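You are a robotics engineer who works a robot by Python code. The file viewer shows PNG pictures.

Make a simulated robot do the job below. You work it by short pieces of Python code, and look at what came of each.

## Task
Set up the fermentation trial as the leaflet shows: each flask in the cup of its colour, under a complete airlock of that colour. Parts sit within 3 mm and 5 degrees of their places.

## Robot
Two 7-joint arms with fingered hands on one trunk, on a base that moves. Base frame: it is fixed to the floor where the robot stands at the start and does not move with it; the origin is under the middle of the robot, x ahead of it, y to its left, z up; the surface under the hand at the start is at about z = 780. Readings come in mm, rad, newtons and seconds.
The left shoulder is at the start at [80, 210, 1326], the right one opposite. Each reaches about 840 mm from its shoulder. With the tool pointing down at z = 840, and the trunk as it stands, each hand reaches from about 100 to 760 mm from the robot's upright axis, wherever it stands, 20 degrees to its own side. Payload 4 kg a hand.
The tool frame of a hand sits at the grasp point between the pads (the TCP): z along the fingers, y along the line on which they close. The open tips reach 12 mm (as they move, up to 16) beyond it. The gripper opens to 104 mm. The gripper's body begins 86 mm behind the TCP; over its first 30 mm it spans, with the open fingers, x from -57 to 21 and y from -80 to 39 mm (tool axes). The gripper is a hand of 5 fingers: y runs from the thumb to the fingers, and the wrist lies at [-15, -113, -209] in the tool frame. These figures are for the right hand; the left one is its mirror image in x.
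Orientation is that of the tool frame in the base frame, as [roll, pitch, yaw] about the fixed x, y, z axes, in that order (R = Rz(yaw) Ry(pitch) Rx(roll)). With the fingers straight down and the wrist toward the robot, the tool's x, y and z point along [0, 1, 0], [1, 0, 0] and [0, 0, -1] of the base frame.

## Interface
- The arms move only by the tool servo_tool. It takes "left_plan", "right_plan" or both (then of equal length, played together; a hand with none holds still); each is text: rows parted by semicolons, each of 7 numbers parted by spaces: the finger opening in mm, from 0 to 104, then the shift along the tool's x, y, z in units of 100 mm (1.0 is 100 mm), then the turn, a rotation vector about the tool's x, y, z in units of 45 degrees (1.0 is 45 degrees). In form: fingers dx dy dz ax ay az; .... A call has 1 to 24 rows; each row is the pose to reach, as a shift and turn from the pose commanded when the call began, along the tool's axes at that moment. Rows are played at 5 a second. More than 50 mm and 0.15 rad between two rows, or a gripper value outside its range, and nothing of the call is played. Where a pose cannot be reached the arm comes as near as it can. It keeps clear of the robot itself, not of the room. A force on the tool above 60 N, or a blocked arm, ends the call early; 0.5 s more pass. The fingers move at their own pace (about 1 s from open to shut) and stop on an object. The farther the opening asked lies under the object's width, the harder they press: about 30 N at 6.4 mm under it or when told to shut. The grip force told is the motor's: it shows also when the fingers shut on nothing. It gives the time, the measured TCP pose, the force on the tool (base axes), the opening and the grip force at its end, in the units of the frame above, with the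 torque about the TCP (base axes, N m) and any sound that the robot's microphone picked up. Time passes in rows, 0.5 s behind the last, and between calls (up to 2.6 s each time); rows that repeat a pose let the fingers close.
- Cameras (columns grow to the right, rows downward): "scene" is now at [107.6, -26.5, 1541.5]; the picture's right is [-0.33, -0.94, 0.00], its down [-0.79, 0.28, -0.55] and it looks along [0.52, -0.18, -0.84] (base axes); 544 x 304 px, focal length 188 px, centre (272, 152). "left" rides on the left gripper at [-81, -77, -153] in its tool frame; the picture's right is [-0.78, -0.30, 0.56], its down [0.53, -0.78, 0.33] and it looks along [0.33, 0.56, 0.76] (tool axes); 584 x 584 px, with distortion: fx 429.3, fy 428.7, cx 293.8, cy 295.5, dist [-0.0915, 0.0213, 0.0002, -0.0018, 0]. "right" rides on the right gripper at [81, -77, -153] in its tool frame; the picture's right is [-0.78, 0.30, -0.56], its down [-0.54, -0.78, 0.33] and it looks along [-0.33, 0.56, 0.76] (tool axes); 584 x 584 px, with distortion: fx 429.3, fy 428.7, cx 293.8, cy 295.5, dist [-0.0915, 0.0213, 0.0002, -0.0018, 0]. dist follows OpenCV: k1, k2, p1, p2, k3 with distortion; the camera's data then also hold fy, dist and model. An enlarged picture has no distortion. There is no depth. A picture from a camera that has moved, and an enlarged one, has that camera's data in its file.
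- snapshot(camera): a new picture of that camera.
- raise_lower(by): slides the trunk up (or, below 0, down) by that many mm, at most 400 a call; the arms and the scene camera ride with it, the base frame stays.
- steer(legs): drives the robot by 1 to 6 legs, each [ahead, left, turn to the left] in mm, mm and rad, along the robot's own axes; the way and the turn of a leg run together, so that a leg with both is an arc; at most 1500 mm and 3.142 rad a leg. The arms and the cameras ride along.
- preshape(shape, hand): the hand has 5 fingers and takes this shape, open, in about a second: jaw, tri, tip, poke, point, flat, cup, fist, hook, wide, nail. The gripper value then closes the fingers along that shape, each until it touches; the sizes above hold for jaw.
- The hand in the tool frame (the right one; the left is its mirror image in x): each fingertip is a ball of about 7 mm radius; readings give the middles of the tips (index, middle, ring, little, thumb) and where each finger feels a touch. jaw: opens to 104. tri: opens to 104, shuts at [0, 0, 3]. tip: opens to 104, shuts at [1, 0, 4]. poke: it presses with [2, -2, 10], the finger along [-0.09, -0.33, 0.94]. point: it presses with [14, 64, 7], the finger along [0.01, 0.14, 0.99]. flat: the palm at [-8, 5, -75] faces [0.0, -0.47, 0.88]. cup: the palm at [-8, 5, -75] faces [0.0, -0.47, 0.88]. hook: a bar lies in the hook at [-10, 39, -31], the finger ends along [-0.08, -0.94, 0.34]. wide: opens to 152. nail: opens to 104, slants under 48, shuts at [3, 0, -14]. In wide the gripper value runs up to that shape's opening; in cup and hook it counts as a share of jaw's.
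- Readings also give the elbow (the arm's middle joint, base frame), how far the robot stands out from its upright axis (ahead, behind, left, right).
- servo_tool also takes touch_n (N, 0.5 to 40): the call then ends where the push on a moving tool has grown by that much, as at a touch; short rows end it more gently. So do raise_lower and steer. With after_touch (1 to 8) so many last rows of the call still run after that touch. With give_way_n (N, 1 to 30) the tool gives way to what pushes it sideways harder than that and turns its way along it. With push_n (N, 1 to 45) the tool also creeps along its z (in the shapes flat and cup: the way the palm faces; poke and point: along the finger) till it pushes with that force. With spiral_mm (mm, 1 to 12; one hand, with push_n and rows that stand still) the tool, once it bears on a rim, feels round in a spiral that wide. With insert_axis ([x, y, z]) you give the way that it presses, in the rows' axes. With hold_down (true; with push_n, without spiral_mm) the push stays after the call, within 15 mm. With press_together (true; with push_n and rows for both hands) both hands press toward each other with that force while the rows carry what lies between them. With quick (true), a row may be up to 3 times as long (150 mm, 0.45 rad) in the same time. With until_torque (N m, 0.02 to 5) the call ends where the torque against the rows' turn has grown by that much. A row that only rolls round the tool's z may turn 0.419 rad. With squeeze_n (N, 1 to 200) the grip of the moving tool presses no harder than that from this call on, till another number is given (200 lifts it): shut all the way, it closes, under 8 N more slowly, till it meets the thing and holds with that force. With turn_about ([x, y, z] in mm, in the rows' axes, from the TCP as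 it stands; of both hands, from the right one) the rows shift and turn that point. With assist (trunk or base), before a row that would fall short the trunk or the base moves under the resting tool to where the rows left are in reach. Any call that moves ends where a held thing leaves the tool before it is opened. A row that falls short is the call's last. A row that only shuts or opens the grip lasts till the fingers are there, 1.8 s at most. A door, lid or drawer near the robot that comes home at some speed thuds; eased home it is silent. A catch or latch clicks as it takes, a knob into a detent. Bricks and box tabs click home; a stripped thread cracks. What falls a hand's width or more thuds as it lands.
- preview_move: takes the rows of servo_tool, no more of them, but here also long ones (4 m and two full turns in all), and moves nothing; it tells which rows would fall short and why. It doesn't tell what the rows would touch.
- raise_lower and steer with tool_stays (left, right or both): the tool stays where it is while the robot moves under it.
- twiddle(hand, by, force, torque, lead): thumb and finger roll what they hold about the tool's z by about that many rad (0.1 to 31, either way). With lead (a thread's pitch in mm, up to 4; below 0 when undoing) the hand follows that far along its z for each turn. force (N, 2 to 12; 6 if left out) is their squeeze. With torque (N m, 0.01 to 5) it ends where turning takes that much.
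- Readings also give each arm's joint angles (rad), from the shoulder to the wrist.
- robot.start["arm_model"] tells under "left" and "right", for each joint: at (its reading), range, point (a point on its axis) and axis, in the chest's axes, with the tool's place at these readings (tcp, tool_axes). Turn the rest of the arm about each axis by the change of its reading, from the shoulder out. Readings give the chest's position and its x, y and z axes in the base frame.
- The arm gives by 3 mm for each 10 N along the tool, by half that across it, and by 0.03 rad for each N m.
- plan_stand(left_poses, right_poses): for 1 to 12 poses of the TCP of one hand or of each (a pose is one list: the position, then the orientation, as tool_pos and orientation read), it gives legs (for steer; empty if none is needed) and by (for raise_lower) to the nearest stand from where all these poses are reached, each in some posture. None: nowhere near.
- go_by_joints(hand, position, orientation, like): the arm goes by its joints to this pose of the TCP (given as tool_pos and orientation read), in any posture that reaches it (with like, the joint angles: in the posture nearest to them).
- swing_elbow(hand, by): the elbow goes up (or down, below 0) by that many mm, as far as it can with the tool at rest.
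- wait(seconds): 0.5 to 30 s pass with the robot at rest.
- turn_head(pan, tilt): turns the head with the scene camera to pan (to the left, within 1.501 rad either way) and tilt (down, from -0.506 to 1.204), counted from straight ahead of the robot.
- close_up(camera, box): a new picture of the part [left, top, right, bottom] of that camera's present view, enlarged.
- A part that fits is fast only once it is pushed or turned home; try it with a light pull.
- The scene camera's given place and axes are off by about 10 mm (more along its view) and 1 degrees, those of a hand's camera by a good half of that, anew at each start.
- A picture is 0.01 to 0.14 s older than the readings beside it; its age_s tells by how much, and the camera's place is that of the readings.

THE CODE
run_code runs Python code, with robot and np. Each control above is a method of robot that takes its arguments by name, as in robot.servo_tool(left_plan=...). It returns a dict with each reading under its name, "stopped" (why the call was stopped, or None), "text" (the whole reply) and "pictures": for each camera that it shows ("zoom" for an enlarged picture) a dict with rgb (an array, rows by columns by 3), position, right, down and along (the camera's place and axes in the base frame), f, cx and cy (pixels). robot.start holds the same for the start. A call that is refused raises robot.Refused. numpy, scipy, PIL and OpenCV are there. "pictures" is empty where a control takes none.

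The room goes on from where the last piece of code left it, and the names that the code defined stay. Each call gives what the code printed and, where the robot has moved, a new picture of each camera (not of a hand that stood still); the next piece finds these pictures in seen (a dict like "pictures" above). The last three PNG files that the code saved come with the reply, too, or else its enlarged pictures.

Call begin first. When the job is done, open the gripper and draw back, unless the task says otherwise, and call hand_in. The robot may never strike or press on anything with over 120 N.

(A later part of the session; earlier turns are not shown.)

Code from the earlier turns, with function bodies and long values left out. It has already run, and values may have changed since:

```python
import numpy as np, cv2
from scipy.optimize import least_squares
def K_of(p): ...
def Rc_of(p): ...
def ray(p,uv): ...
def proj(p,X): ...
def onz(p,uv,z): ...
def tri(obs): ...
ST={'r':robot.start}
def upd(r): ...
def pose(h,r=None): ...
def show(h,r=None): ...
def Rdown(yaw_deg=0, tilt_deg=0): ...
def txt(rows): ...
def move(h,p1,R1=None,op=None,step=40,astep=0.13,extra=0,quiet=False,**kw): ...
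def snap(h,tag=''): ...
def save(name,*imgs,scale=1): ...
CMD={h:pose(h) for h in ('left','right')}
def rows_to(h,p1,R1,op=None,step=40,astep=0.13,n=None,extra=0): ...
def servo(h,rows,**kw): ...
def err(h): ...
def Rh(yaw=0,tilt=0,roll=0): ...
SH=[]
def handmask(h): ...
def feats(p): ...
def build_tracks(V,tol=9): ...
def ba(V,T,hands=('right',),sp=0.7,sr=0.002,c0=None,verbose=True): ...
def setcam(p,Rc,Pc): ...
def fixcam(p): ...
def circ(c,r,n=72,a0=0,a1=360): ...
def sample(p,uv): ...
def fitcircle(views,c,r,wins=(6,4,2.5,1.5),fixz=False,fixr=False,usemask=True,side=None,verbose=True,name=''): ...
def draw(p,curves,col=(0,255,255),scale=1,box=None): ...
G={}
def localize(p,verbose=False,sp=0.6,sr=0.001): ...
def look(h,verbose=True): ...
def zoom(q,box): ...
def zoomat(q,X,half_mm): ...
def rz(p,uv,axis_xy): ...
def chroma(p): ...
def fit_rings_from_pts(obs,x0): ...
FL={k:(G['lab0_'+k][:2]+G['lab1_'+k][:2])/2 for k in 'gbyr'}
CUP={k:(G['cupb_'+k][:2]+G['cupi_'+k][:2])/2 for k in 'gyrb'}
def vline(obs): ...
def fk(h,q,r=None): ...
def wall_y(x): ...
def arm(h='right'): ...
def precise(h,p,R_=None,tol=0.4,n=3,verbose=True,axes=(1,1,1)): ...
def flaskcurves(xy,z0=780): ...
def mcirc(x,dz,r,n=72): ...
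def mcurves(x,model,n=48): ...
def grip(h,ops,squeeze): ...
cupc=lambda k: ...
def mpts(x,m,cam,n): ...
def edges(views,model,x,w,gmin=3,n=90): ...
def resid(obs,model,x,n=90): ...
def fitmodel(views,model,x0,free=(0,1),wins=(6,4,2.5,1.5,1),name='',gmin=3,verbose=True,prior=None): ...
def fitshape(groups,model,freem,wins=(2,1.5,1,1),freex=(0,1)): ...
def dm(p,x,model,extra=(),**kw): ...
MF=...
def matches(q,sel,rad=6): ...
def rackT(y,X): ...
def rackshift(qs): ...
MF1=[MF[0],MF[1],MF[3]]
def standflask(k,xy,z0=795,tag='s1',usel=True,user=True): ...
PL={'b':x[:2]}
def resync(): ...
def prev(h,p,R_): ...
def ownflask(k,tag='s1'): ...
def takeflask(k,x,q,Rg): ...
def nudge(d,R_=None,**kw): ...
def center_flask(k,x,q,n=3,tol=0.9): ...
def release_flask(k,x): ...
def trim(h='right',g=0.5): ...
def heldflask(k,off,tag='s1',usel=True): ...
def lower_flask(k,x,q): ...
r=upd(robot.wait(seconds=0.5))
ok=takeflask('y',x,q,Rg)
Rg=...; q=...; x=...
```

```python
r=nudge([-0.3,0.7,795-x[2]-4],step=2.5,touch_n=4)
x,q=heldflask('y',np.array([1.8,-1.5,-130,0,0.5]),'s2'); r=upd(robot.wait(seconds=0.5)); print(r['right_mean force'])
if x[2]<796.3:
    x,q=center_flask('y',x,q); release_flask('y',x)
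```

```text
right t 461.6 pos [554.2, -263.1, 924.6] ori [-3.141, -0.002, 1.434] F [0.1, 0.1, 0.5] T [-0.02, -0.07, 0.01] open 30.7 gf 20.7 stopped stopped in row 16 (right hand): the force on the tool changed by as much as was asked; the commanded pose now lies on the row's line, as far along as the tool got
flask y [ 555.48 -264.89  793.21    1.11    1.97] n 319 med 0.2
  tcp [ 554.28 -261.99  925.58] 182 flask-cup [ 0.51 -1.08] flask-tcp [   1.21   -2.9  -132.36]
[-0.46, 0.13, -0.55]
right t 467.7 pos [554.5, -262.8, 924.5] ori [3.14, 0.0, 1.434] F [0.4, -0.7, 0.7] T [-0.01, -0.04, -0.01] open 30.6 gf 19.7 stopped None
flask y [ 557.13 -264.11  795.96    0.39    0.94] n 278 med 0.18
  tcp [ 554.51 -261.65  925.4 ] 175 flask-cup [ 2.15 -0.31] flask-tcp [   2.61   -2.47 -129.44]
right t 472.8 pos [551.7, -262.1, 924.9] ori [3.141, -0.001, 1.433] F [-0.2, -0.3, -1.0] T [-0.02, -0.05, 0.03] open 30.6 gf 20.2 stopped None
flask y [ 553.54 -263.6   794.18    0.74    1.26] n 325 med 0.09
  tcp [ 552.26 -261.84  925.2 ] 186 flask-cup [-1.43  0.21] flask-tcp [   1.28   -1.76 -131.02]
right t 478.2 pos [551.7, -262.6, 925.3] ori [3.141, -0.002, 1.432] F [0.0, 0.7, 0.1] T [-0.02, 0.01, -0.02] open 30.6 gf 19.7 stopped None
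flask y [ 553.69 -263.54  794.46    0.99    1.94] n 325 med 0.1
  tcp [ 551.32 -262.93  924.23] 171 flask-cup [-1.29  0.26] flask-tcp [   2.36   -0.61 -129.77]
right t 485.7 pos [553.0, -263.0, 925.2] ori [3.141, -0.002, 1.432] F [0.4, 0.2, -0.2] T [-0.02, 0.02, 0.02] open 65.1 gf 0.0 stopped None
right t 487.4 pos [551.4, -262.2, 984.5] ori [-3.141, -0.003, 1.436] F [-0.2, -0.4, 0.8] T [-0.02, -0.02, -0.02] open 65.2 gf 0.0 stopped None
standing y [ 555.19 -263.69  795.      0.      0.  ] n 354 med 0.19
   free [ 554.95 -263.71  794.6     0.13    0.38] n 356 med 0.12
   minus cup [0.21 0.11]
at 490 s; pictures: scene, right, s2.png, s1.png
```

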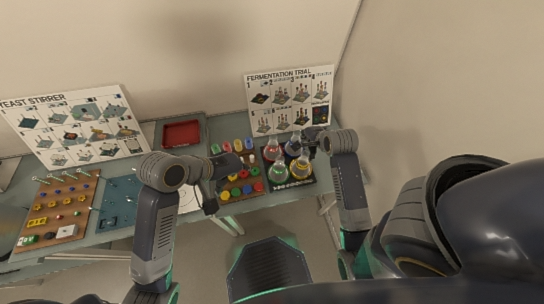

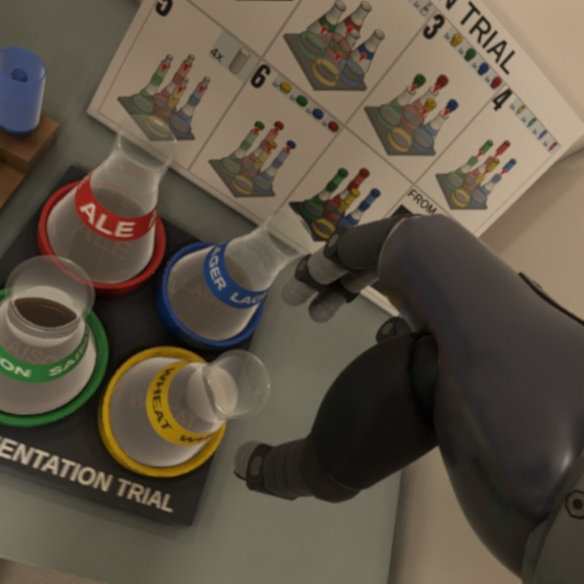

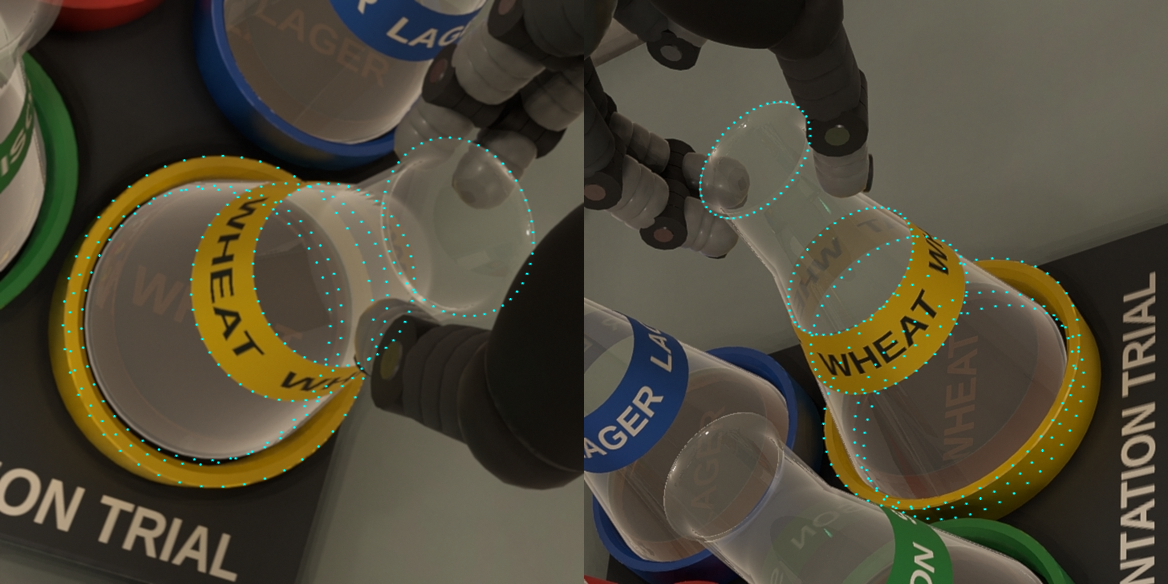

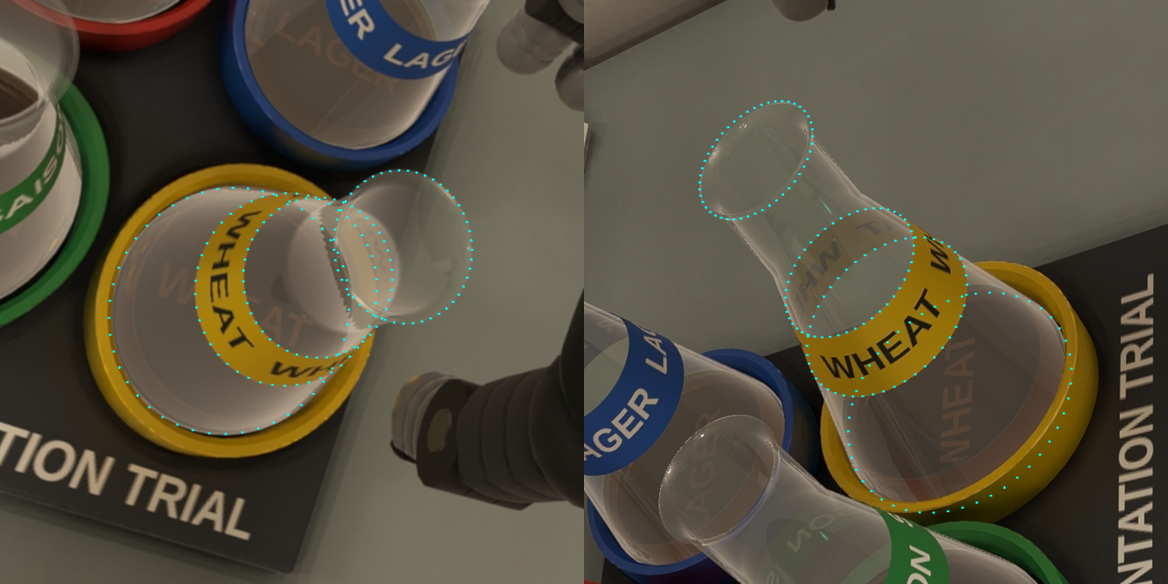

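```python
CAMT={}
for h in ('left','right'):
    p=[w for w in SH if w['h']==h][-1]; f=fixcam(p); CAMT[h]=(p['tR'].T@(f['position']-p['tp']),p['tR'].T@Rc_of(f))
print(CAMT)
def viewpose(h,X,dist,uv,R_):
    t,Rc=CAMT[h]; v=np.array([(uv[0]-293.8)/429.3,(uv[1]-295.5)/428.7,1]); v/=np.linalg.norm(v)
    cam=np.array(X)-dist*(R_@Rc@v); return cam-R_@t,cam
for a in [(-70,25,0),(-80,30,0),(-60,30,0),(-90,30,0)]:
    print(a,viewpose('left',[598,15,805],400,(420,330),Rh(*a)), viewpose('left',[613,-215,950],330,(420,200),Rh(*a)))
```

```text
{'left': (array([ -80.72,  -82.64, -156.55]), array([[-0.77,  0.54,  0.34],
       [-0.3 , -0.78,  0.55],
       [ 0.56,  0.32,  0.76]])), 'right': (array([  80.99,  -77.15, -161.23]), array([[-0.78, -0.53, -0.34],
       [ 0.3 , -0.78,  0.54],
       [-0.56,  0.32,  0.77]]))}
(-70, 25, 0) (array([565.02, 164.63, 963.6 ]), array([ 440.93,  269.57, 1070.56])) (array([639.7 , -46.41, 999.87]), array([ 515.61,   58.53, 1106.83]))
(-80, 30, 0) (array([589.2 , 181.12, 949.76]), array([ 483.69,  314.67, 1044.02])) (array([667.91, -49.89, 986.67]), array([ 562.4 ,   83.66, 1080.93]))
(-60, 30, 0) (array([532.91, 168.1 , 949.76]), array([ 388.09,  257.5 , 1044.02])) (array([608.13, -41.06, 986.67]), array([ 463.31,   48.34, 1080.93]))
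(-90, 30, 0) (array([618.18, 180.13, 949.76]), array([ 537.46,  329.97, 1044.02])) (array([695.75, -61.93, 986.67]), array([ 615.03,   87.91, 1080.93]))
at 490 s; pictures: none, as the robot has not moved
```

```python
move('left',[560,150,1040],Rh(-80,20)); trim('left',0.4)
move('left',[590,200,950],Rh(-82,32),extra=1); arm('left')
ql=look('left')
a=zoomat(ql,[600,70,810],48); b=zoomat(ql,[531,70,800],48); c=zoomat(ql,[700,70,835],70)
save('s1',a,b,c)
```

```text
left t 494.4 pos [561.4, 147.0, 1039.5] ori [2.792, 0.0, 0.175] F [0.3, -0.3, -0.3] T [0.0, 0.04, -0.01] open 97.8 gf 0.0 stopped None
left t 495.9 pos [591.7, 197.3, 950.9] ori [2.583, -0.001, 0.141] F [-0.9, -0.2, 0.7] T [-0.03, -0.02, -0.01] open 97.8 gf 0.1 stopped None
left q [0.785, 0.496, -0.522, 0.981, 1.415, -1.709, -1.789] elbow [ 292.  306. 1094.] wrist [ 575.  404. 1069.] wall gap of joint centres 768 stands out [521.0, 270.0, 457.0, 326.0] chest z 1365.9
loc left 9 med 0.23 d [ 0.55  0.17 -0.49  0.3   0.04  0.19] tp [592.25 197.47 950.41]
at 498 s; pictures: scene, left, s1.png
```

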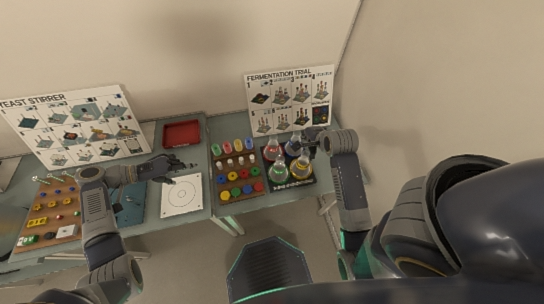

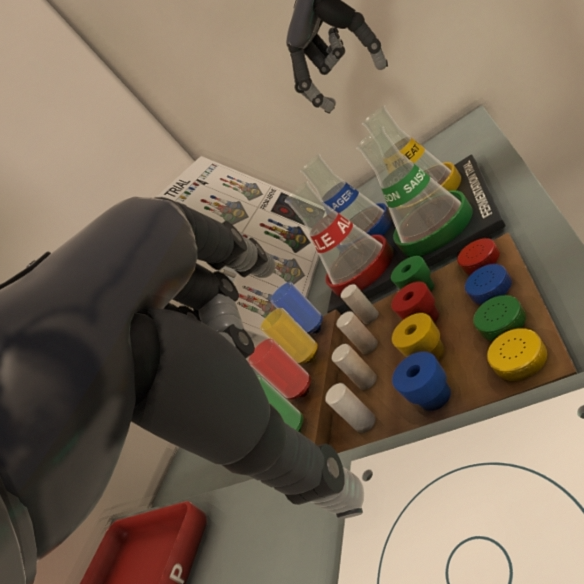

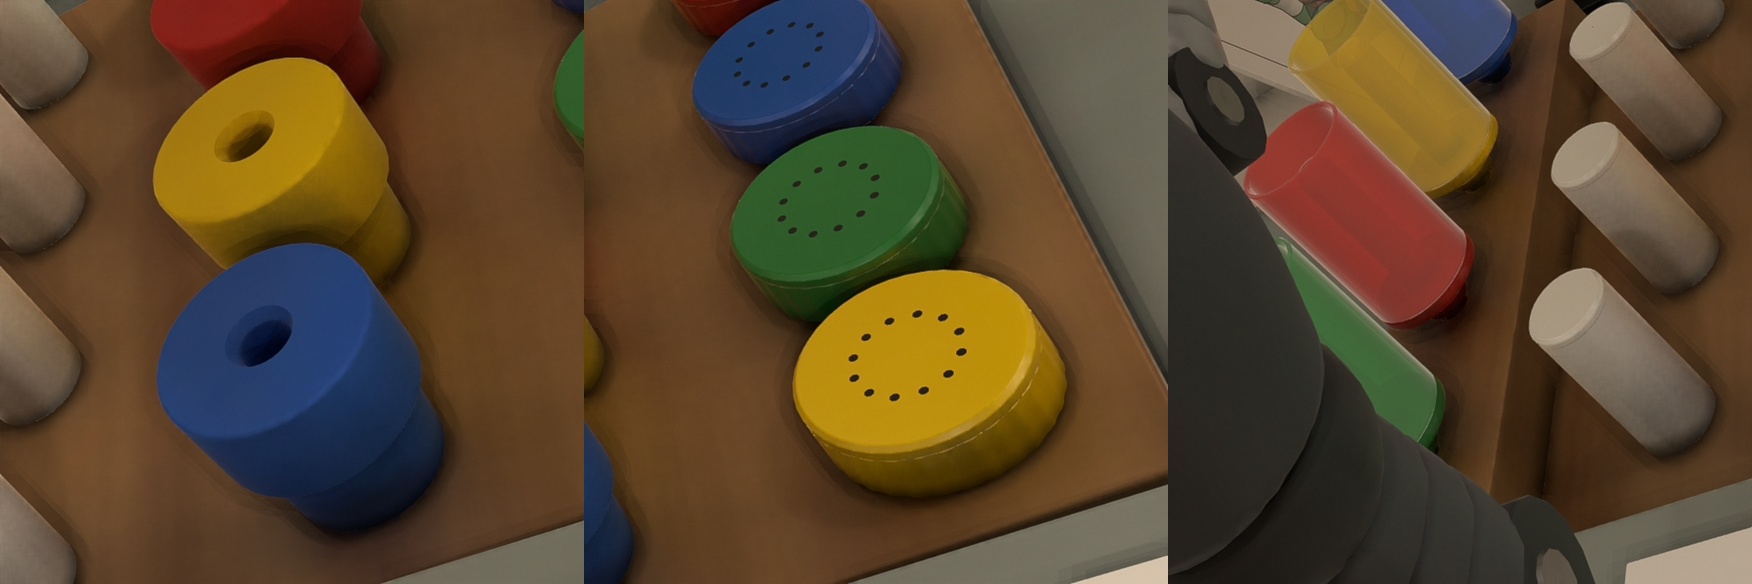

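```python
def ring_from(p,uvs,axis):
    def f(y):
        X=onz(p,np.array(uvs,float),y[0]); return np.linalg.norm(X[:,:2]-axis,axis=1)-y[1]
    s=least_squares(f,[800,15]); return s.x.round(1),s.fun.round(1)
xa=fitmodel([a],[(0,19.5,0),(0,7,0)],[600.7,90.4,822],wins=(2,1.5,1),name='blue bung top')
ax=xa[:2]
print('head bottom',ring_from(a,[(421,375),(410,415),(380,455),(335,485),(285,496),(240,488)],ax))
print('plug bottom',ring_from(a,[(444,440),(432,478),(400,512),(355,530),(322,526)],ax))
print('hole outer',ring_from(a,[(226,350),(245,318),(280,306),(292,325),(272,357),(243,366)],ax))
print('hole inner',ring_from(a,[(240,352),(253,328),(280,319),(290,335)],ax))
xb_=fitmodel([b],[(0,19.5,1)],[529.7,88.8,800.7],wins=(2,1.5,1),name='yellow cap top')
print('cap bottom',ring_from(b,[(482,385),(468,425),(420,470),(350,495),(290,490),(255,472)],xb_[:2]))
print('cap top flat',ring_from(b,[(443,310),(440,350),(400,405),(320,445),(260,445),(215,395)],xb_[:2]))
print('cap dots',ring_from(b,[(269,358),(282,337),(305,321),(333,314),(359,317),(375,331),(377,352),(364,374),(339,390),(310,397),(285,393),(270,378)],xb_[:2]))
print('float bottom',ring_from(c,[(547,400),(540,428),(520,448),(495,455),(478,448)],G['fl1'][:2]))
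print('float top',ring_from(c,[(362,325),(380,285),(415,268),(435,285),(420,325),(385,347)],G['fl1'][:2]))
print('body bottom',ring_from(c,[(305,245),(300,285),(270,315),(230,328)],np.array([730.7,35.3])))
print('body top',ring_from(c,[(78,185),(105,135),(150,102),(168,110),(150,160),(105,195)],np.array([730.7,35.3])))
```

```text
blue bung top [599.73  92.21 822.     0.     0.  ] n 135 med 0.12
head bottom (array([805.8,  18.9]), array([-0.2,  0. ,  0.1,  0.1, -0.2,  0.2]))
plug bottom (array([789.5,  13.8]), array([-0.1, -0.1,  0. ,  0.1,  0. ]))
hole outer (array([822.4,   5.9]), array([ 0.1, -0.2,  0.3, -0.1, -0. , -0. ]))
hole inner (array([820.8,   4.6]), array([-0.1, -0. ,  0.2, -0. ]))
yellow cap top [529.36  90.16 800.7    0.     0.  ] n 46 med 0.07
cap bottom (array([789.7,  20.3]), array([-0.1, -0. ,  0. ,  0.1, -0.1,  0.1]))
cap top flat (array([801.2,  19. ]), array([ 0.5, -0.3, -0.6,  0.2,  0.7, -0.5]))
cap dots (array([801.4,   9. ]), array([ 0. , -0. ,  0. , -0.1,  0. , -0. , -0. ,  0. , -0.1,  0. ,  0.1,  0. ]))
float bottom (array([787.4,  10.7]), array([-0.4,  0.1,  0.2, -0.1,  0.2]))
float top (array([830.9,  10.8]), array([-0.1,  0.6, -0.5, -0.8,  0.3,  0.6]))
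body bottom (array([784.1,  45.2]), array([ 7.5, -8.4, -7.1,  8. ]))
body top (array([1037.5,  386. ]), array([-0., -0., -0., -0., -0., -0.]))
at 498 s; pictures: none, as the robot has not moved
```

```python
LFAR=([590,340,1050],Rh(-80,30)); LNEAR=([610,90,1020],Rh(-80,32))
move('left',*LFAR,op=30); arm('left')
MB=[(0,19.4,0),(0.2,5.8,0)]
def rfit(model,x0,half=40,tag='s1',name='',wins=(5,3,2,1.2,1),free=(0,1),dz=0,extra=()):
    q=look('right',False); z=zoomat(q,np.array(x0[:3])+[0,0,dz],half)
    x=fitmodel([z],model,x0,free=free,wins=wins,name=name)
    print('  tcp',q['tp'],q['nm'],'part-tcp',x[:3]-q['tp'],'moved',x[:2]-np.array(x0[:2])); save(tag,dm(z,x,list(model)+list(extra))); return x,q
Rg=Rh(0)
move('right',[560,-100,1000],Rg,op=56); trim(g=0.3)
c=G['bung_b'][:3]
move('right',[c[0]-1.5,c[1],960],Rg); trim(g=0.3); arm()
move('right',[c[0]-1.5,c[1],852],Rg,step=20,extra=1); arm()
x,q=rfit(MB,[c[0],c[1],822],name='bung')
```

```text
left t 502.4 pos [591.2, 338.1, 1052.0] ori [2.611, 0.002, 0.171] F [-0.2, 0.2, -0.9] T [0.0, 0.04, 0.03] open 29.0 gf 0.0 stopped None
left q [0.99, 0.803, -0.545, 0.89, 1.543, -1.957, -1.693] elbow [ 314.  387. 1146.] wrist [ 569.  542. 1177.] wall gap of joint centres 770 stands out [518.0, 270.0, 596.0, 325.0] chest z 1367.0
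right t 504.5 pos [561.7, -98.5, 1001.1] ori [-3.141, 0.006, 1.567] F [0.3, -0.2, -0.5] T [0.03, 0.03, 0.01] open 55.3 gf 0.0 stopped None
right t 506.0 pos [600.6, 88.1, 958.9] ori [-3.138, 0.011, 1.566] F [-0.4, 0.0, 0.0] T [0.01, -0.02, 0.03] open 55.3 gf 0.1 stopped None
right q [-1.044, 0.449, 0.349, 1.36, -0.571, -1.286, 0.71] elbow [ 261. -107. 1087.] wrist [ 486.   75. 1169.] wall gap of joint centres 351 stands out [539.0, 270.0, 597.0, 295.0] chest z 1365.6
right t 507.8 pos [597.4, 91.4, 851.1] ori [-3.139, -0.004, 1.573] F [0.7, 0.7, -0.4] T [-0.01, -0.01, 0.0] open 55.3 gf 0.2 stopped None
right q [-1.016, 0.394, 0.332, 1.061, -0.621, -0.977, 0.904] elbow [ 255. -122. 1082.] wrist [ 482.   74. 1061.] wall gap of joint centres 351 stands out [535.0, 270.0, 596.0, 297.0] chest z 1365.8
bung [599.57  88.83 822.     0.     0.  ] n 174 med 0.31
  tcp [597.4  91.4 851.1] 4 part-tcp [  2.17  -2.57 -29.1 ] moved [-1.   -1.52]
at 508 s; pictures: scene, right, left, s1.png
```

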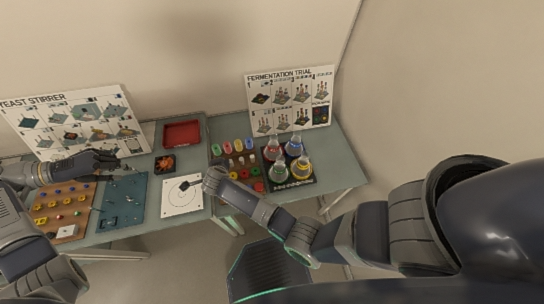

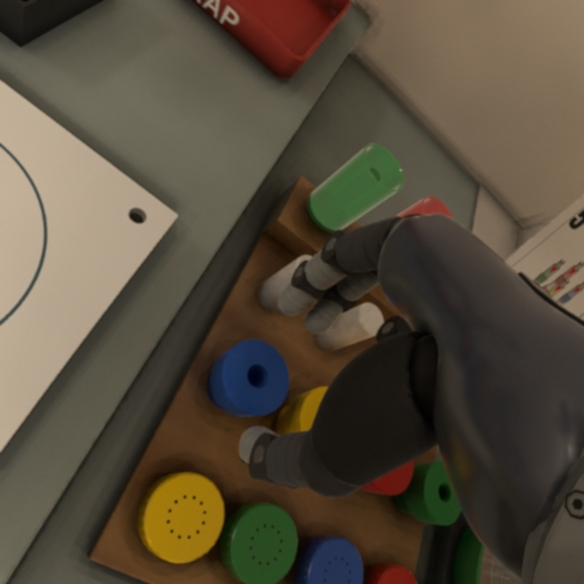

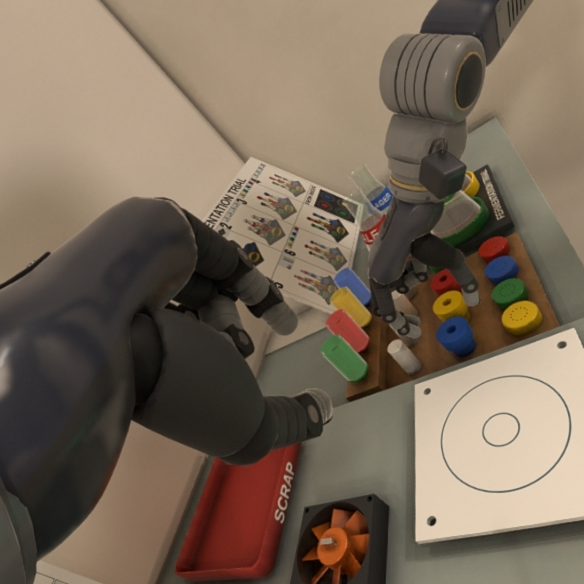

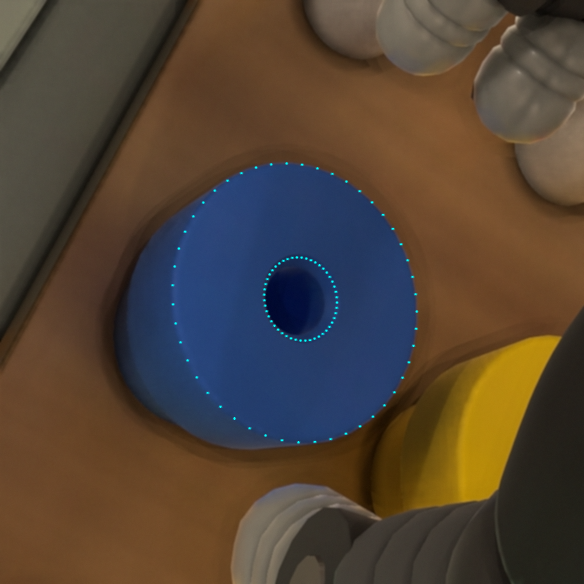

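```python
def take(model,x,q,Rg,zt,ops,squeeze,wrange,yoff=1.5,tol=2.5,half=40,dz=0,lift=20):
    tgt=x[:2]-yoff*Rg[:2,1]; trim(g=0.3); c=CMD['right'][0][:2]+0.5*(tgt-q['tp'][:2])+0.5*(tgt-CMD['right'][0][:2])
    r=move('right',[*c,zt],Rg,step=6,extra=1,touch_n=3)
    if r['stopped']: return None
    for i in range(4):
        x,q=rfit(model,x,half=half,name='at grip',wins=(3,2,1.2,1),dz=dz)
        e=np.r_[x[:2]-yoff*Rg[:2,1]-q['tp'][:2],zt-q['tp'][2]]
        if np.linalg.norm(e[:2])<tol and abs(e[2])<1.5: break
        nudge(0.7*e,step=2,extra=1)
    else: print('off'); return None
    r=grip('right',ops,squeeze)
    if not wrange[0]<r['right_opening']<wrange[1]: print('width?'); return None
    if lift: nudge([0,0,lift],step=5,extra=2); print(ST['r']['right_mean force'],ST['r'].get('right_touch'))
    return x,q
res=take(MB,x,q,Rg,817.5,[50,45,41,37,20,0,0,0],18,(32,42))
if res: 
    move('right',[598,90,900],Rg,step=20,extra=1)
    q=look('right'); ql=look('left'); X=q['tp']+[1.5,0,-10]
    a=zoomat(q,X,40); b=zoomat(ql,X,40); save('s2',a,b)
```

```text
right t 509.5 pos [598.7, 87.7, 817.1] ori [-3.139, -0.004, 1.573] F [-0.6, 0.4, 0.0] T [-0.02, -0.01, 0.0] open 55.3 gf 0.0 stopped None
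at grip [601.01  89.28 822.     0.     0.  ] n 161 med 0.2
  tcp [598.7  87.7 817.1] 0 part-tcp [2.31 1.58 4.9 ] moved [1.44 0.45]
right t 512.2 pos [598.6, 87.9, 817.0] ori [-3.139, -0.004, 1.573] F [0.5, 0.1, 0.2] T [0.01, -0.04, -0.01] open 29.8 gf 17.6 stopped None
[[9.4, 23.9, 3.8], [-9.6, 22.2, 2.9], [-24.9, -6.4, -63.2], [-35.8, -7.0, -67.8], [0.0, -21.8, 2.3]] [('right_touch', [[8.3, 19.3, 4.6], [-8.5, 18.3, 3.6], None, None, [1.1, -17.3, 2.6]])]
width?
at 512 s; pictures: scene, right, s1.png
```

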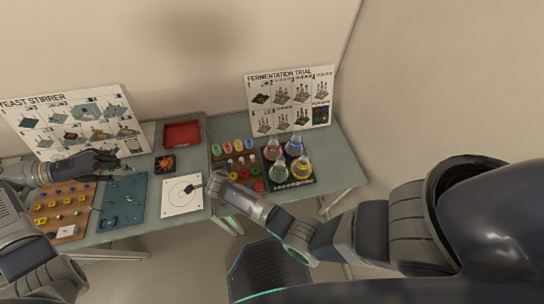

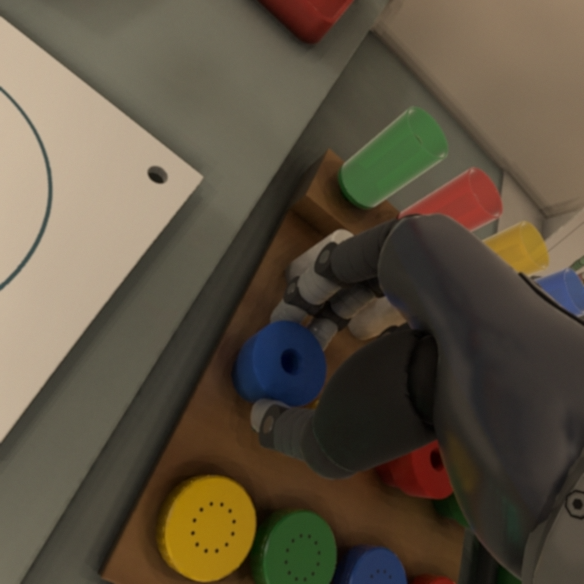

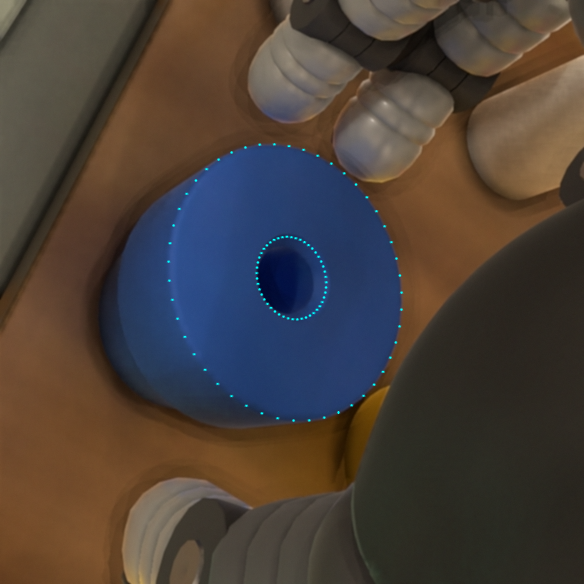

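```python
nudge([0,0,20],step=5,extra=2); print(ST['r']['right_mean force'],ST['r'].get('right_touch'))
move('right',[598,88,1000],Rg,step=25,extra=1); trim(g=0.3)
q=look('right'); ql=look('left'); X=q['tp']+[1.5,0,-10]
a=zoomat(q,X,40); b=zoomat(ql,X,40)
x=fitmodel([a,b],[(0,19.4,1),(0.2,5.8,0)],q['tp']+[1.7,0.4,4.9],free=(0,1,2),wins=(4,3,2,1),name='held bung'); print(x[:3]-q['tp'])
MB2=[(0,19.4,1),(0.2,5.8,0),(-16,19,-1),(-33,13.8,-1)]
save('s2',dm(a,x,MB2),dm(b,x,MB2),b)
```

```text
right t 513.5 pos [597.9, 89.0, 836.0] ori [-3.139, -0.004, 1.573] F [0.2, -0.2, -0.4] T [0.01, -0.02, 0.01] open 29.9 gf 18.3 stopped None
[-0.36, 0.3, -0.24] [[7.7, 18.6, 4.5], [-7.3, 18.2, 3.1], None, None, [0.5, -17.9, 2.3]]
right t 515.3 pos [596.9, 87.2, 998.0] ori [-3.139, -0.004, 1.573] F [-0.1, -0.2, -0.8] T [-0.02, 0.04, 0.02] open 29.7 gf 17.5 stopped None
loc right 13 med 0.27 d [ 0.7   0.92 -0.94  0.34  0.29  0.56] tp [597.6   88.12 997.06]
loc left 35 med 0.28 d [ 0.22 -0.61 -0.17  0.11  0.03 -0.02] tp [ 591.42  339.09 1052.33]
held bung [ 600.68   88.27 1003.79    0.      0.  ] n 238 med 0.29
[3.08 0.15 6.73]
at 515 s; pictures: scene, right, s2.png
```

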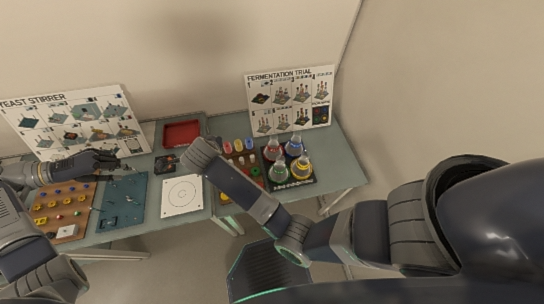

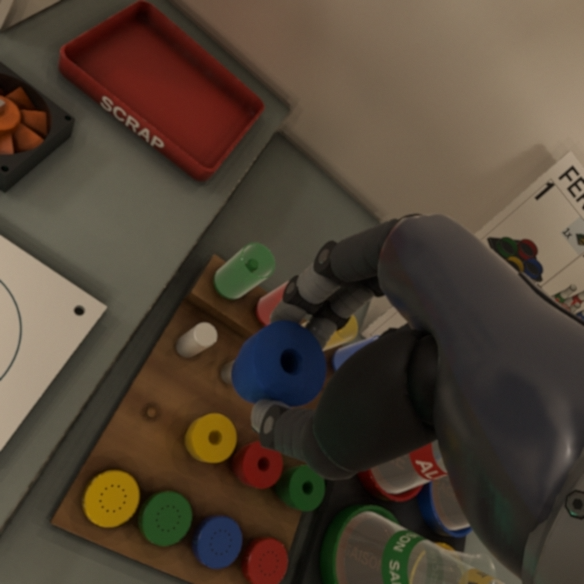

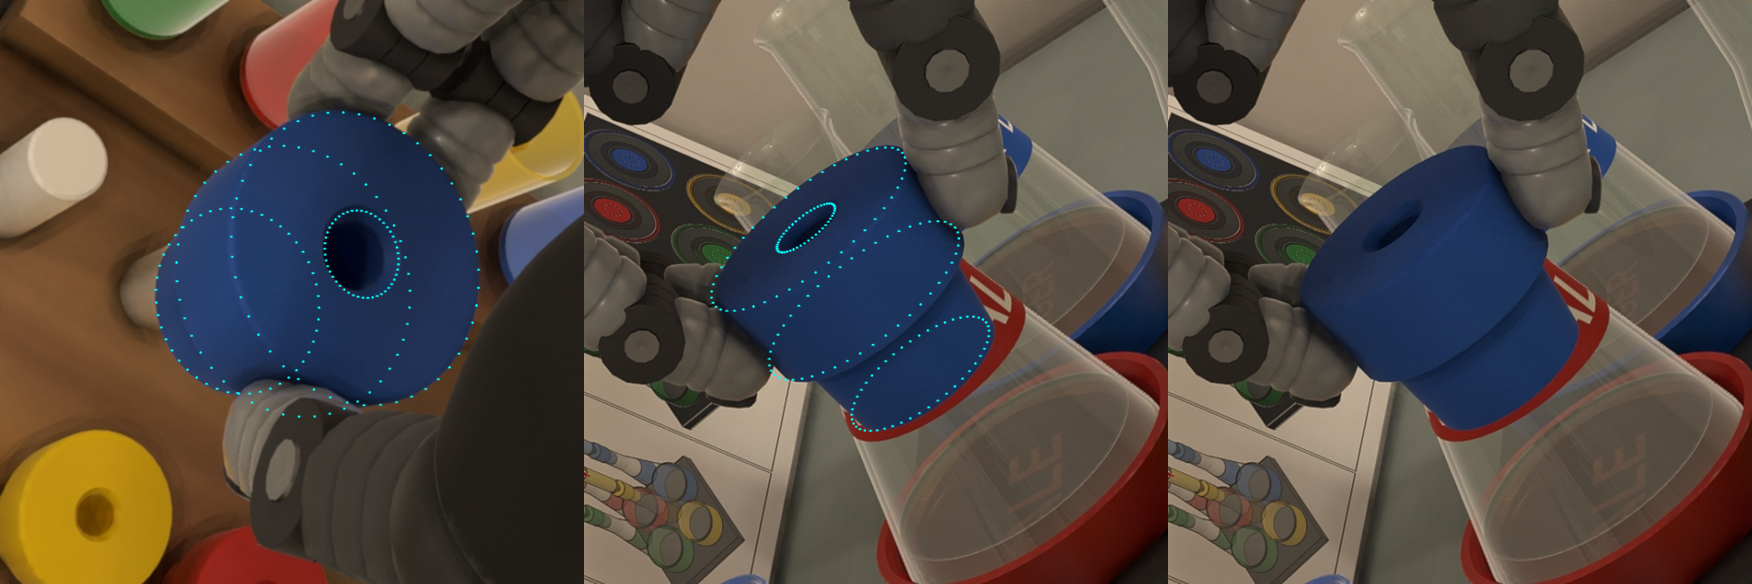

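```python
MB2,xs=fitshape([([a,b],x)],[(0,19.4,1),(0.2,5.8,0),(-16,19,-1),(-32,13,-1,1.5)],[(2,0),(2,1),(3,0),(3,1)],wins=(1.5,1,1),freex=(0,1,2,3,4)); print(xs[0])
offB=np.r_[xs[0][:3]-q['tp'],xs[0][3:]]
def flaskfit(k,vs,verbose=True):
    x=fitmodel(vs,MF[:2],[*PL[k],795],free=(0,1),wins=(3,2),verbose=False)
    return fitmodel(vs,MF1,x,free=(0,1,2),wins=(1.5,1,1),name='  flask '+k,verbose=verbose,prior=[3,3,1,1,1])
def axis_at(x,dz): return mcirc(np.r_[x,np.zeros(5-len(x))],dz,1,3)[1]
def heldbung(k,off,tag='s1'):
    q=look('right',False); ql=look('left',False); x0=np.r_[q['tp']+off[:3],off[3:]]
    a=zoomat(q,x0[:3]-[0,0,25],45); b=zoomat(ql,x0[:3]-[0,0,30],48)
    x=fitmodel([a,b],MB2,x0,free=(0,1,2),wins=(4,3,2),verbose=False)
    x=fitmodel([a,b],MB2,x,free=range(5),wins=(1.5,1,1),name='bung '+k,prior=[3,3,3,3,3])
    fa=zoomat(q,[*PL[k],880],60); fb=zoomat(ql,[*PL[k],885],68)
    f=flaskfit(k,[fa,fb])
    print('  tcp',q['tp'],q['nm'],ql['nm'],'plug end-flask',axis_at(x,-34)-f[:3]-[0,0,141.5],'bung-tcp',x[:3]-q['tp'])
    save(tag,dm(a,x,MB2,extra=mcurves(f,[(141,18.8)])),dm(b,x,MB2,extra=mcurves(f,[(141,18.8)])),dm(fb,f,MF1)); return x,f,q
Rg=Rh(0)
move('right',[PL['b'][0]-offB[0],PL['b'][1]-offB[1],1005],Rg,step=30); trim(g=0.3); arm()
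move('right',[PL['b'][0]-offB[0],PL['b'][1]-offB[1],972],Rg,step=10,extra=1)
move('left',[620,30,1025],Rh(-80,32),extra=1); arm('left')
x,f,q=heldbung('b',offB)
```

```text
[[0.0, 19.4, 1.0], [0.2, 5.8, 0.0], [-17.12, 18.94, -1.0], [-32.7, 12.74, -1.0, 1.5]] [array([ 600.55,   88.31, 1003.7 ])] med 0.1597213711820135
[ 600.55   88.31 1003.7    -1.61   -1.1 ]
right t 518.4 pos [661.2, -270.2, 1004.1] ori [3.135, -0.002, 1.567] F [-0.1, 0.9, 1.2] T [-0.02, 0.01, 0.03] open 29.7 gf 18.0 stopped None
right q [-0.318, 0.391, 0.688, 1.66, 0.002, -1.358, -0.408] elbow [ 300. -164. 1082.] wrist [ 543. -283. 1213.] wall gap of joint centres 294 stands out [592.0, 270.0, 596.0, 331.0] chest z 1365.5
right t 519.5 pos [661.7, -271.9, 971.8] ori [3.135, -0.002, 1.567] F [0.4, 0.2, -0.3] T [-0.02, -0.01, 0.03] open 29.7 gf 17.9 stopped None
left t 521.9 pos [623.5, 29.3, 1025.4] ori [2.582, 0.004, 0.173] F [0.5, -0.1, 0.5] T [0.02, 0.0, 0.0] open 29.9 gf 0.1 stopped None
left q [0.548, 0.475, -0.716, 1.316, 1.466, -1.314, -1.347] elbow [ 309.  285. 1093.] wrist [ 601.  236. 1145.] wall gap of joint centres 610 stands out [593.0, 270.0, 346.0, 333.0] chest z 1367.1
bung b [ 664.08 -270.79  976.35   -2.43   -0.36] n 422 med 0.2
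  flask b [ 665.11 -270.46  794.7     0.      0.  ] n 301 med 0.1
  tcp [ 661.52 -272.59  971.91] 198 27 plug end-flask [-0.9  -1.16  6.17] bung-tcp [2.56 1.8  4.45]
at 522 s; pictures: scene, right, left, s1.png
```

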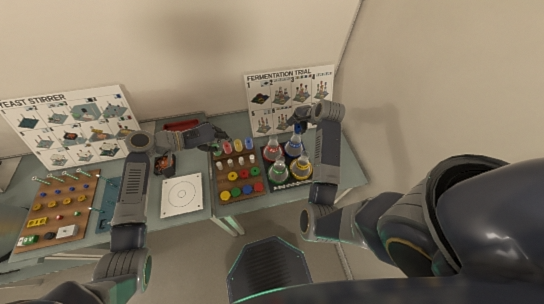

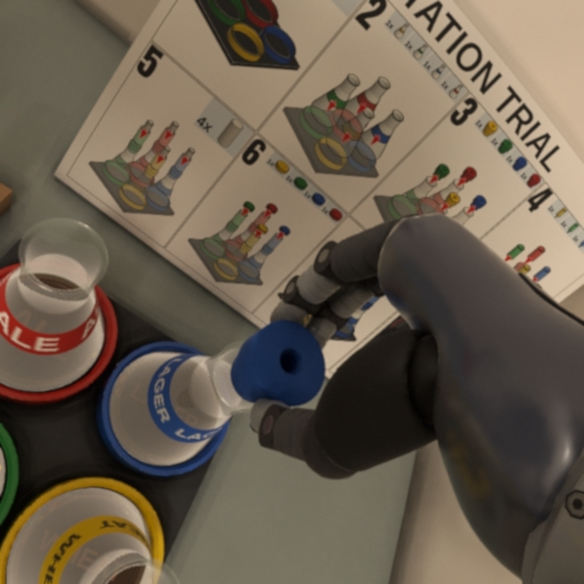

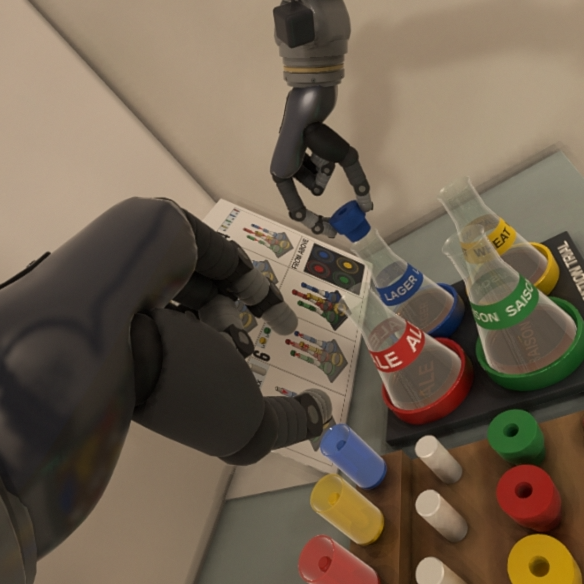

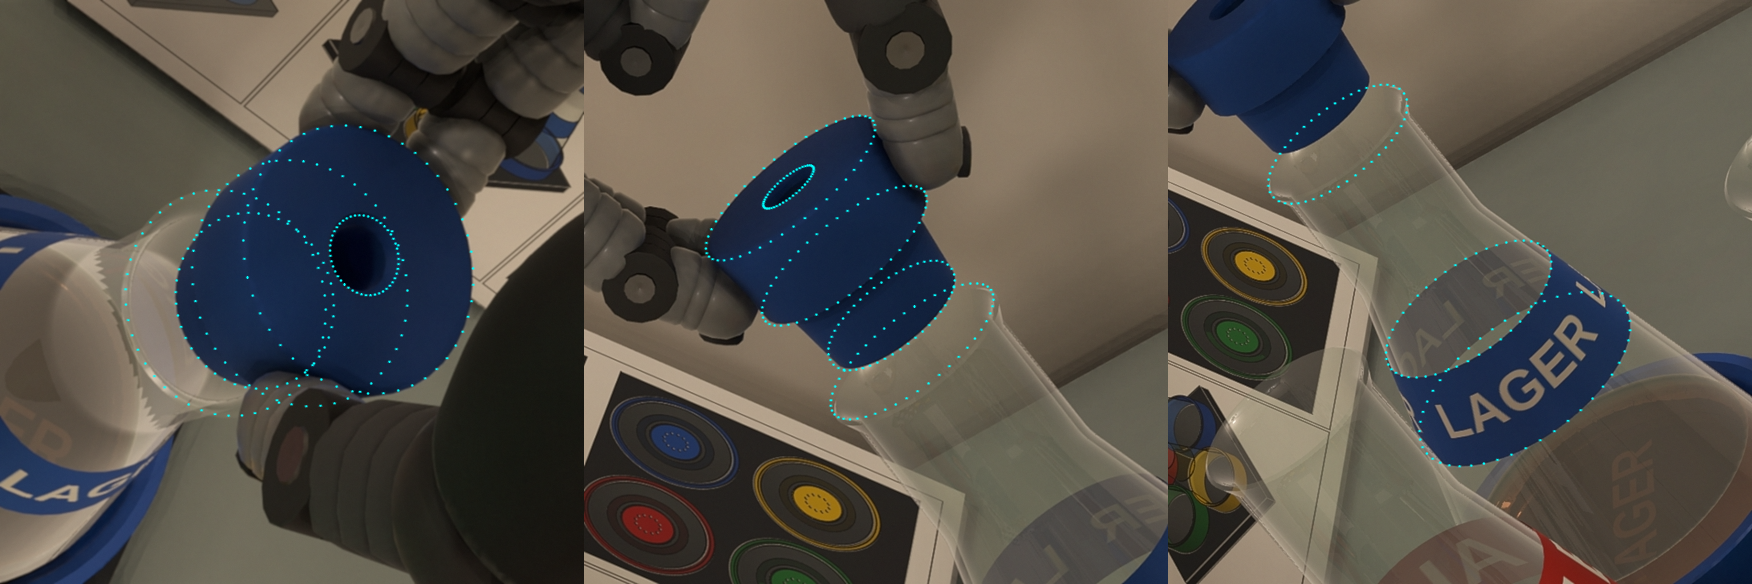

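```python
nudge([0.9,1.1,-4],step=2,extra=1)
offB=np.r_[x[:3]-q['tp'],x[3:]]
x,f,q=heldbung('b',offB)
e=f[:2]-axis_at(x,-34)[:2]
if np.linalg.norm(e)<2:
    r=nudge([*(0.5*e),-23],step=2,touch_n=5)
    x,f,q=heldbung('b',offB,'s2'); r=upd(robot.wait(seconds=0.5)); print(r['right_mean force'],r['text'][-200:])
```

```text
right t 523.3 pos [662.2, -270.6, 969.3] ori [3.135, -0.002, 1.567] F [-0.4, 0.6, -1.4] T [0.05, 0.0, 0.0] open 29.6 gf 18.1 stopped None
bung b [ 665.12 -269.25  973.25   -2.42   -0.33] n 428 med 0.2
  flask b [ 665.12 -270.4   794.74    0.      0.  ] n 292 med 0.1
  tcp [ 661.51 -270.49  968.82] 191 31 plug end-flask [0.11 0.32 3.02] bung-tcp [3.61 1.24 4.42]
right t 526.2 pos [662.7, -269.4, 946.1] ori [3.135, -0.002, 1.567] F [-0.1, -1.1, 2.3] T [0.01, -0.01, 0.01] open 30.9 gf 17.7 stopped None
bung b [ 665.33 -269.24  951.57   -0.41   -0.35] n 429 med 0.2
  flask b [ 665.21 -269.47  794.69    0.      0.  ] n 266 med 0.1
  tcp [ 662.76 -268.79  946.31] 220 29 plug end-flask [  0.25   0.09 -18.62] bung-tcp [ 2.58 -0.45  5.26]
[-0.67, -0.76, 1.73] .5, -0.009]
stands out: [594.0, 270.0, 346.0, 331.0]
chest position: [132.1, -0.4, 1366.6]
chest axes: [[1.0, -0.0028, -0.0022], [0.0028, 1.0, 0.0], [0.0022, 0.0, 1.0]]
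head pan, tilt: [-0.302, 1.002]
at 527 s; pictures: scene, right, s1.png, s2.png
```

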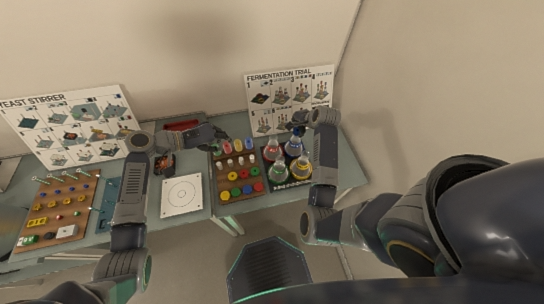

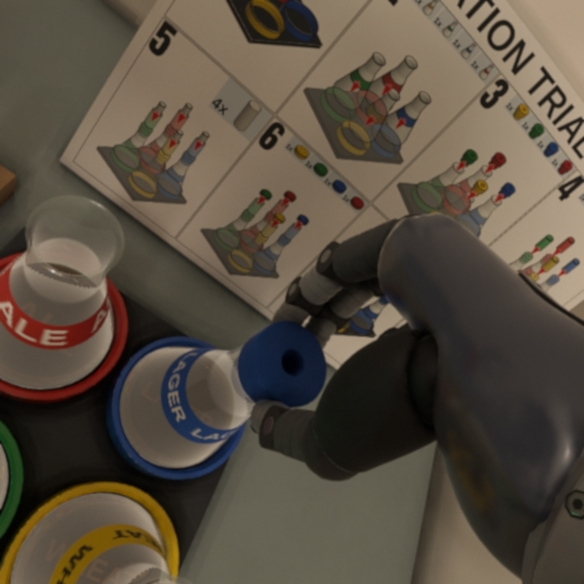

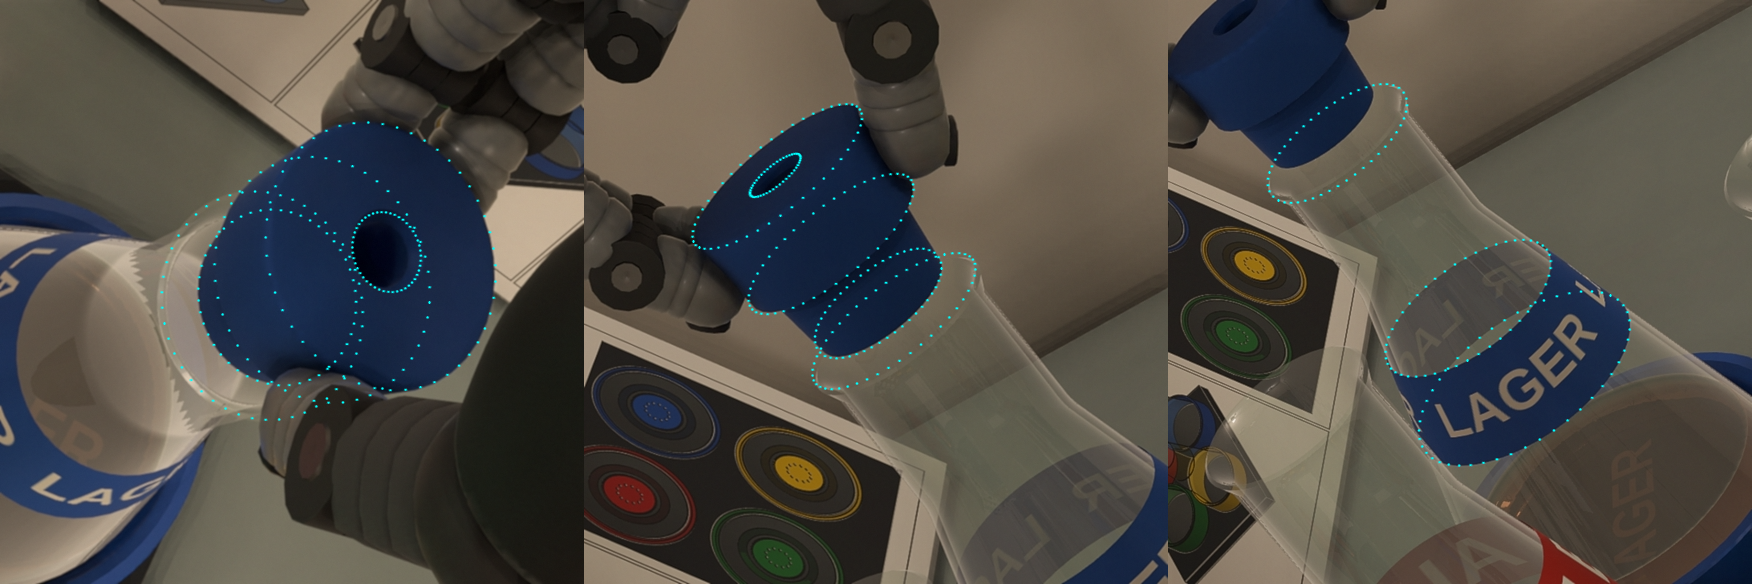

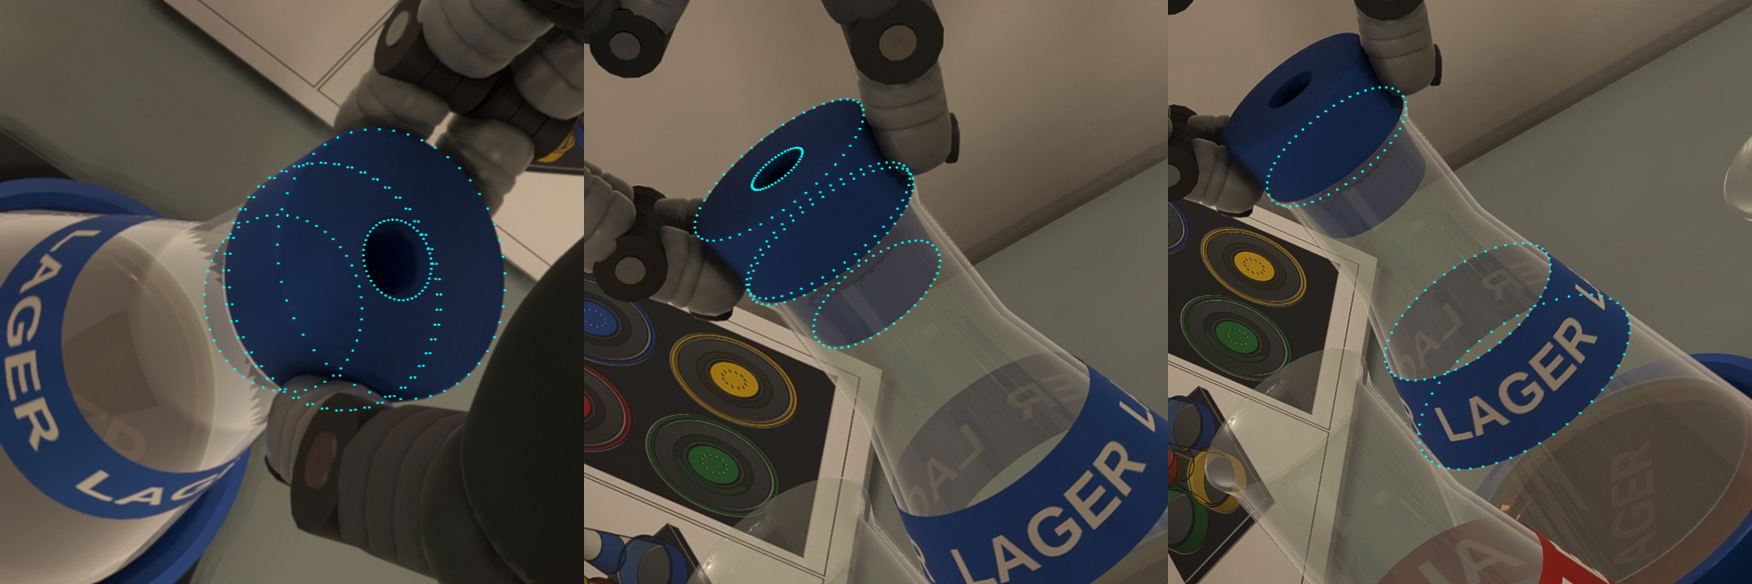

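```python
def brief(r):
    L=[l for l in r['text'].split('\n') if not l.startswith(('left','right_tool','right_ori','right_joint','right_elbow','right_shape','right_fingertips','trunk','robot x','stands','chest','head','right joints','t:','right_opening','right_gripper','right_contact','right_wrist'))]; print('   ',L)
r=servo('right',[[0,0,0,0,0,0,0]]*8,push_n=10); show('right'); brief(r)
x,f,q=heldbung('b',np.r_[x[:3]-q['tp'],0,0],'s1')
r=nudge([0,0,5],step=1,extra=3); brief(r)
x,f,q=heldbung('b',np.r_[x[:3]-q['tp'],0,0],'s2')
```

```text
right t 528.5 pos [663.4, -270.0, 946.3] ori [3.128, -0.001, 1.562] F [-1.3, -2.6, 9.5] T [-0.05, -0.01, -0.03] open 30.8 gf 18.4 stopped None
    ['right_mean force: [-0.81, -1.89, 8.17]', 'right_touch: [[7.1, 18.6, 3.2], [-7.1, 18.1, 3.1], -, -, [-0.4, -16.8, 2.5]]', 'heard: snap']
bung b [ 666.51 -269.92  951.89   -0.09    0.41] n 413 med 0.18
  flask b [ 666.07 -269.5   794.7     0.      0.  ] n 261 med 0.01
  tcp [ 662.83 -269.81  946.88] 205 28 plug end-flask [  0.3   -0.44 -18.32] bung-tcp [ 3.68 -0.11  5.  ]
right t 530.4 pos [662.7, -271.1, 946.2] ori [3.134, -0.003, 1.568] F [-0.2, -1.3, 1.2] T [-0.03, -0.02, 0.01] open 30.8 gf 18.2 stopped None
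    ['right_mean force: [0.27, -1.41, 1.92]', 'right_touch: [[7.9, 19.5, 3.7], [-7.5, 19.0, 3.1], -, -, [0.5, -16.6, 3.5]]']
bung b [ 665.31 -268.53  952.16   -1.27   -0.65] n 426 med 0.2
  flask b [ 665.19 -268.91  794.7     0.      0.  ] n 266 med 0.09
  tcp [ 662.22 -271.2   946.11] 211 25 plug end-flask [  0.33  -0.05 -18.04] bung-tcp [3.09 2.67 6.05]
at 530 s; pictures: scene, s1.png, s2.png
```

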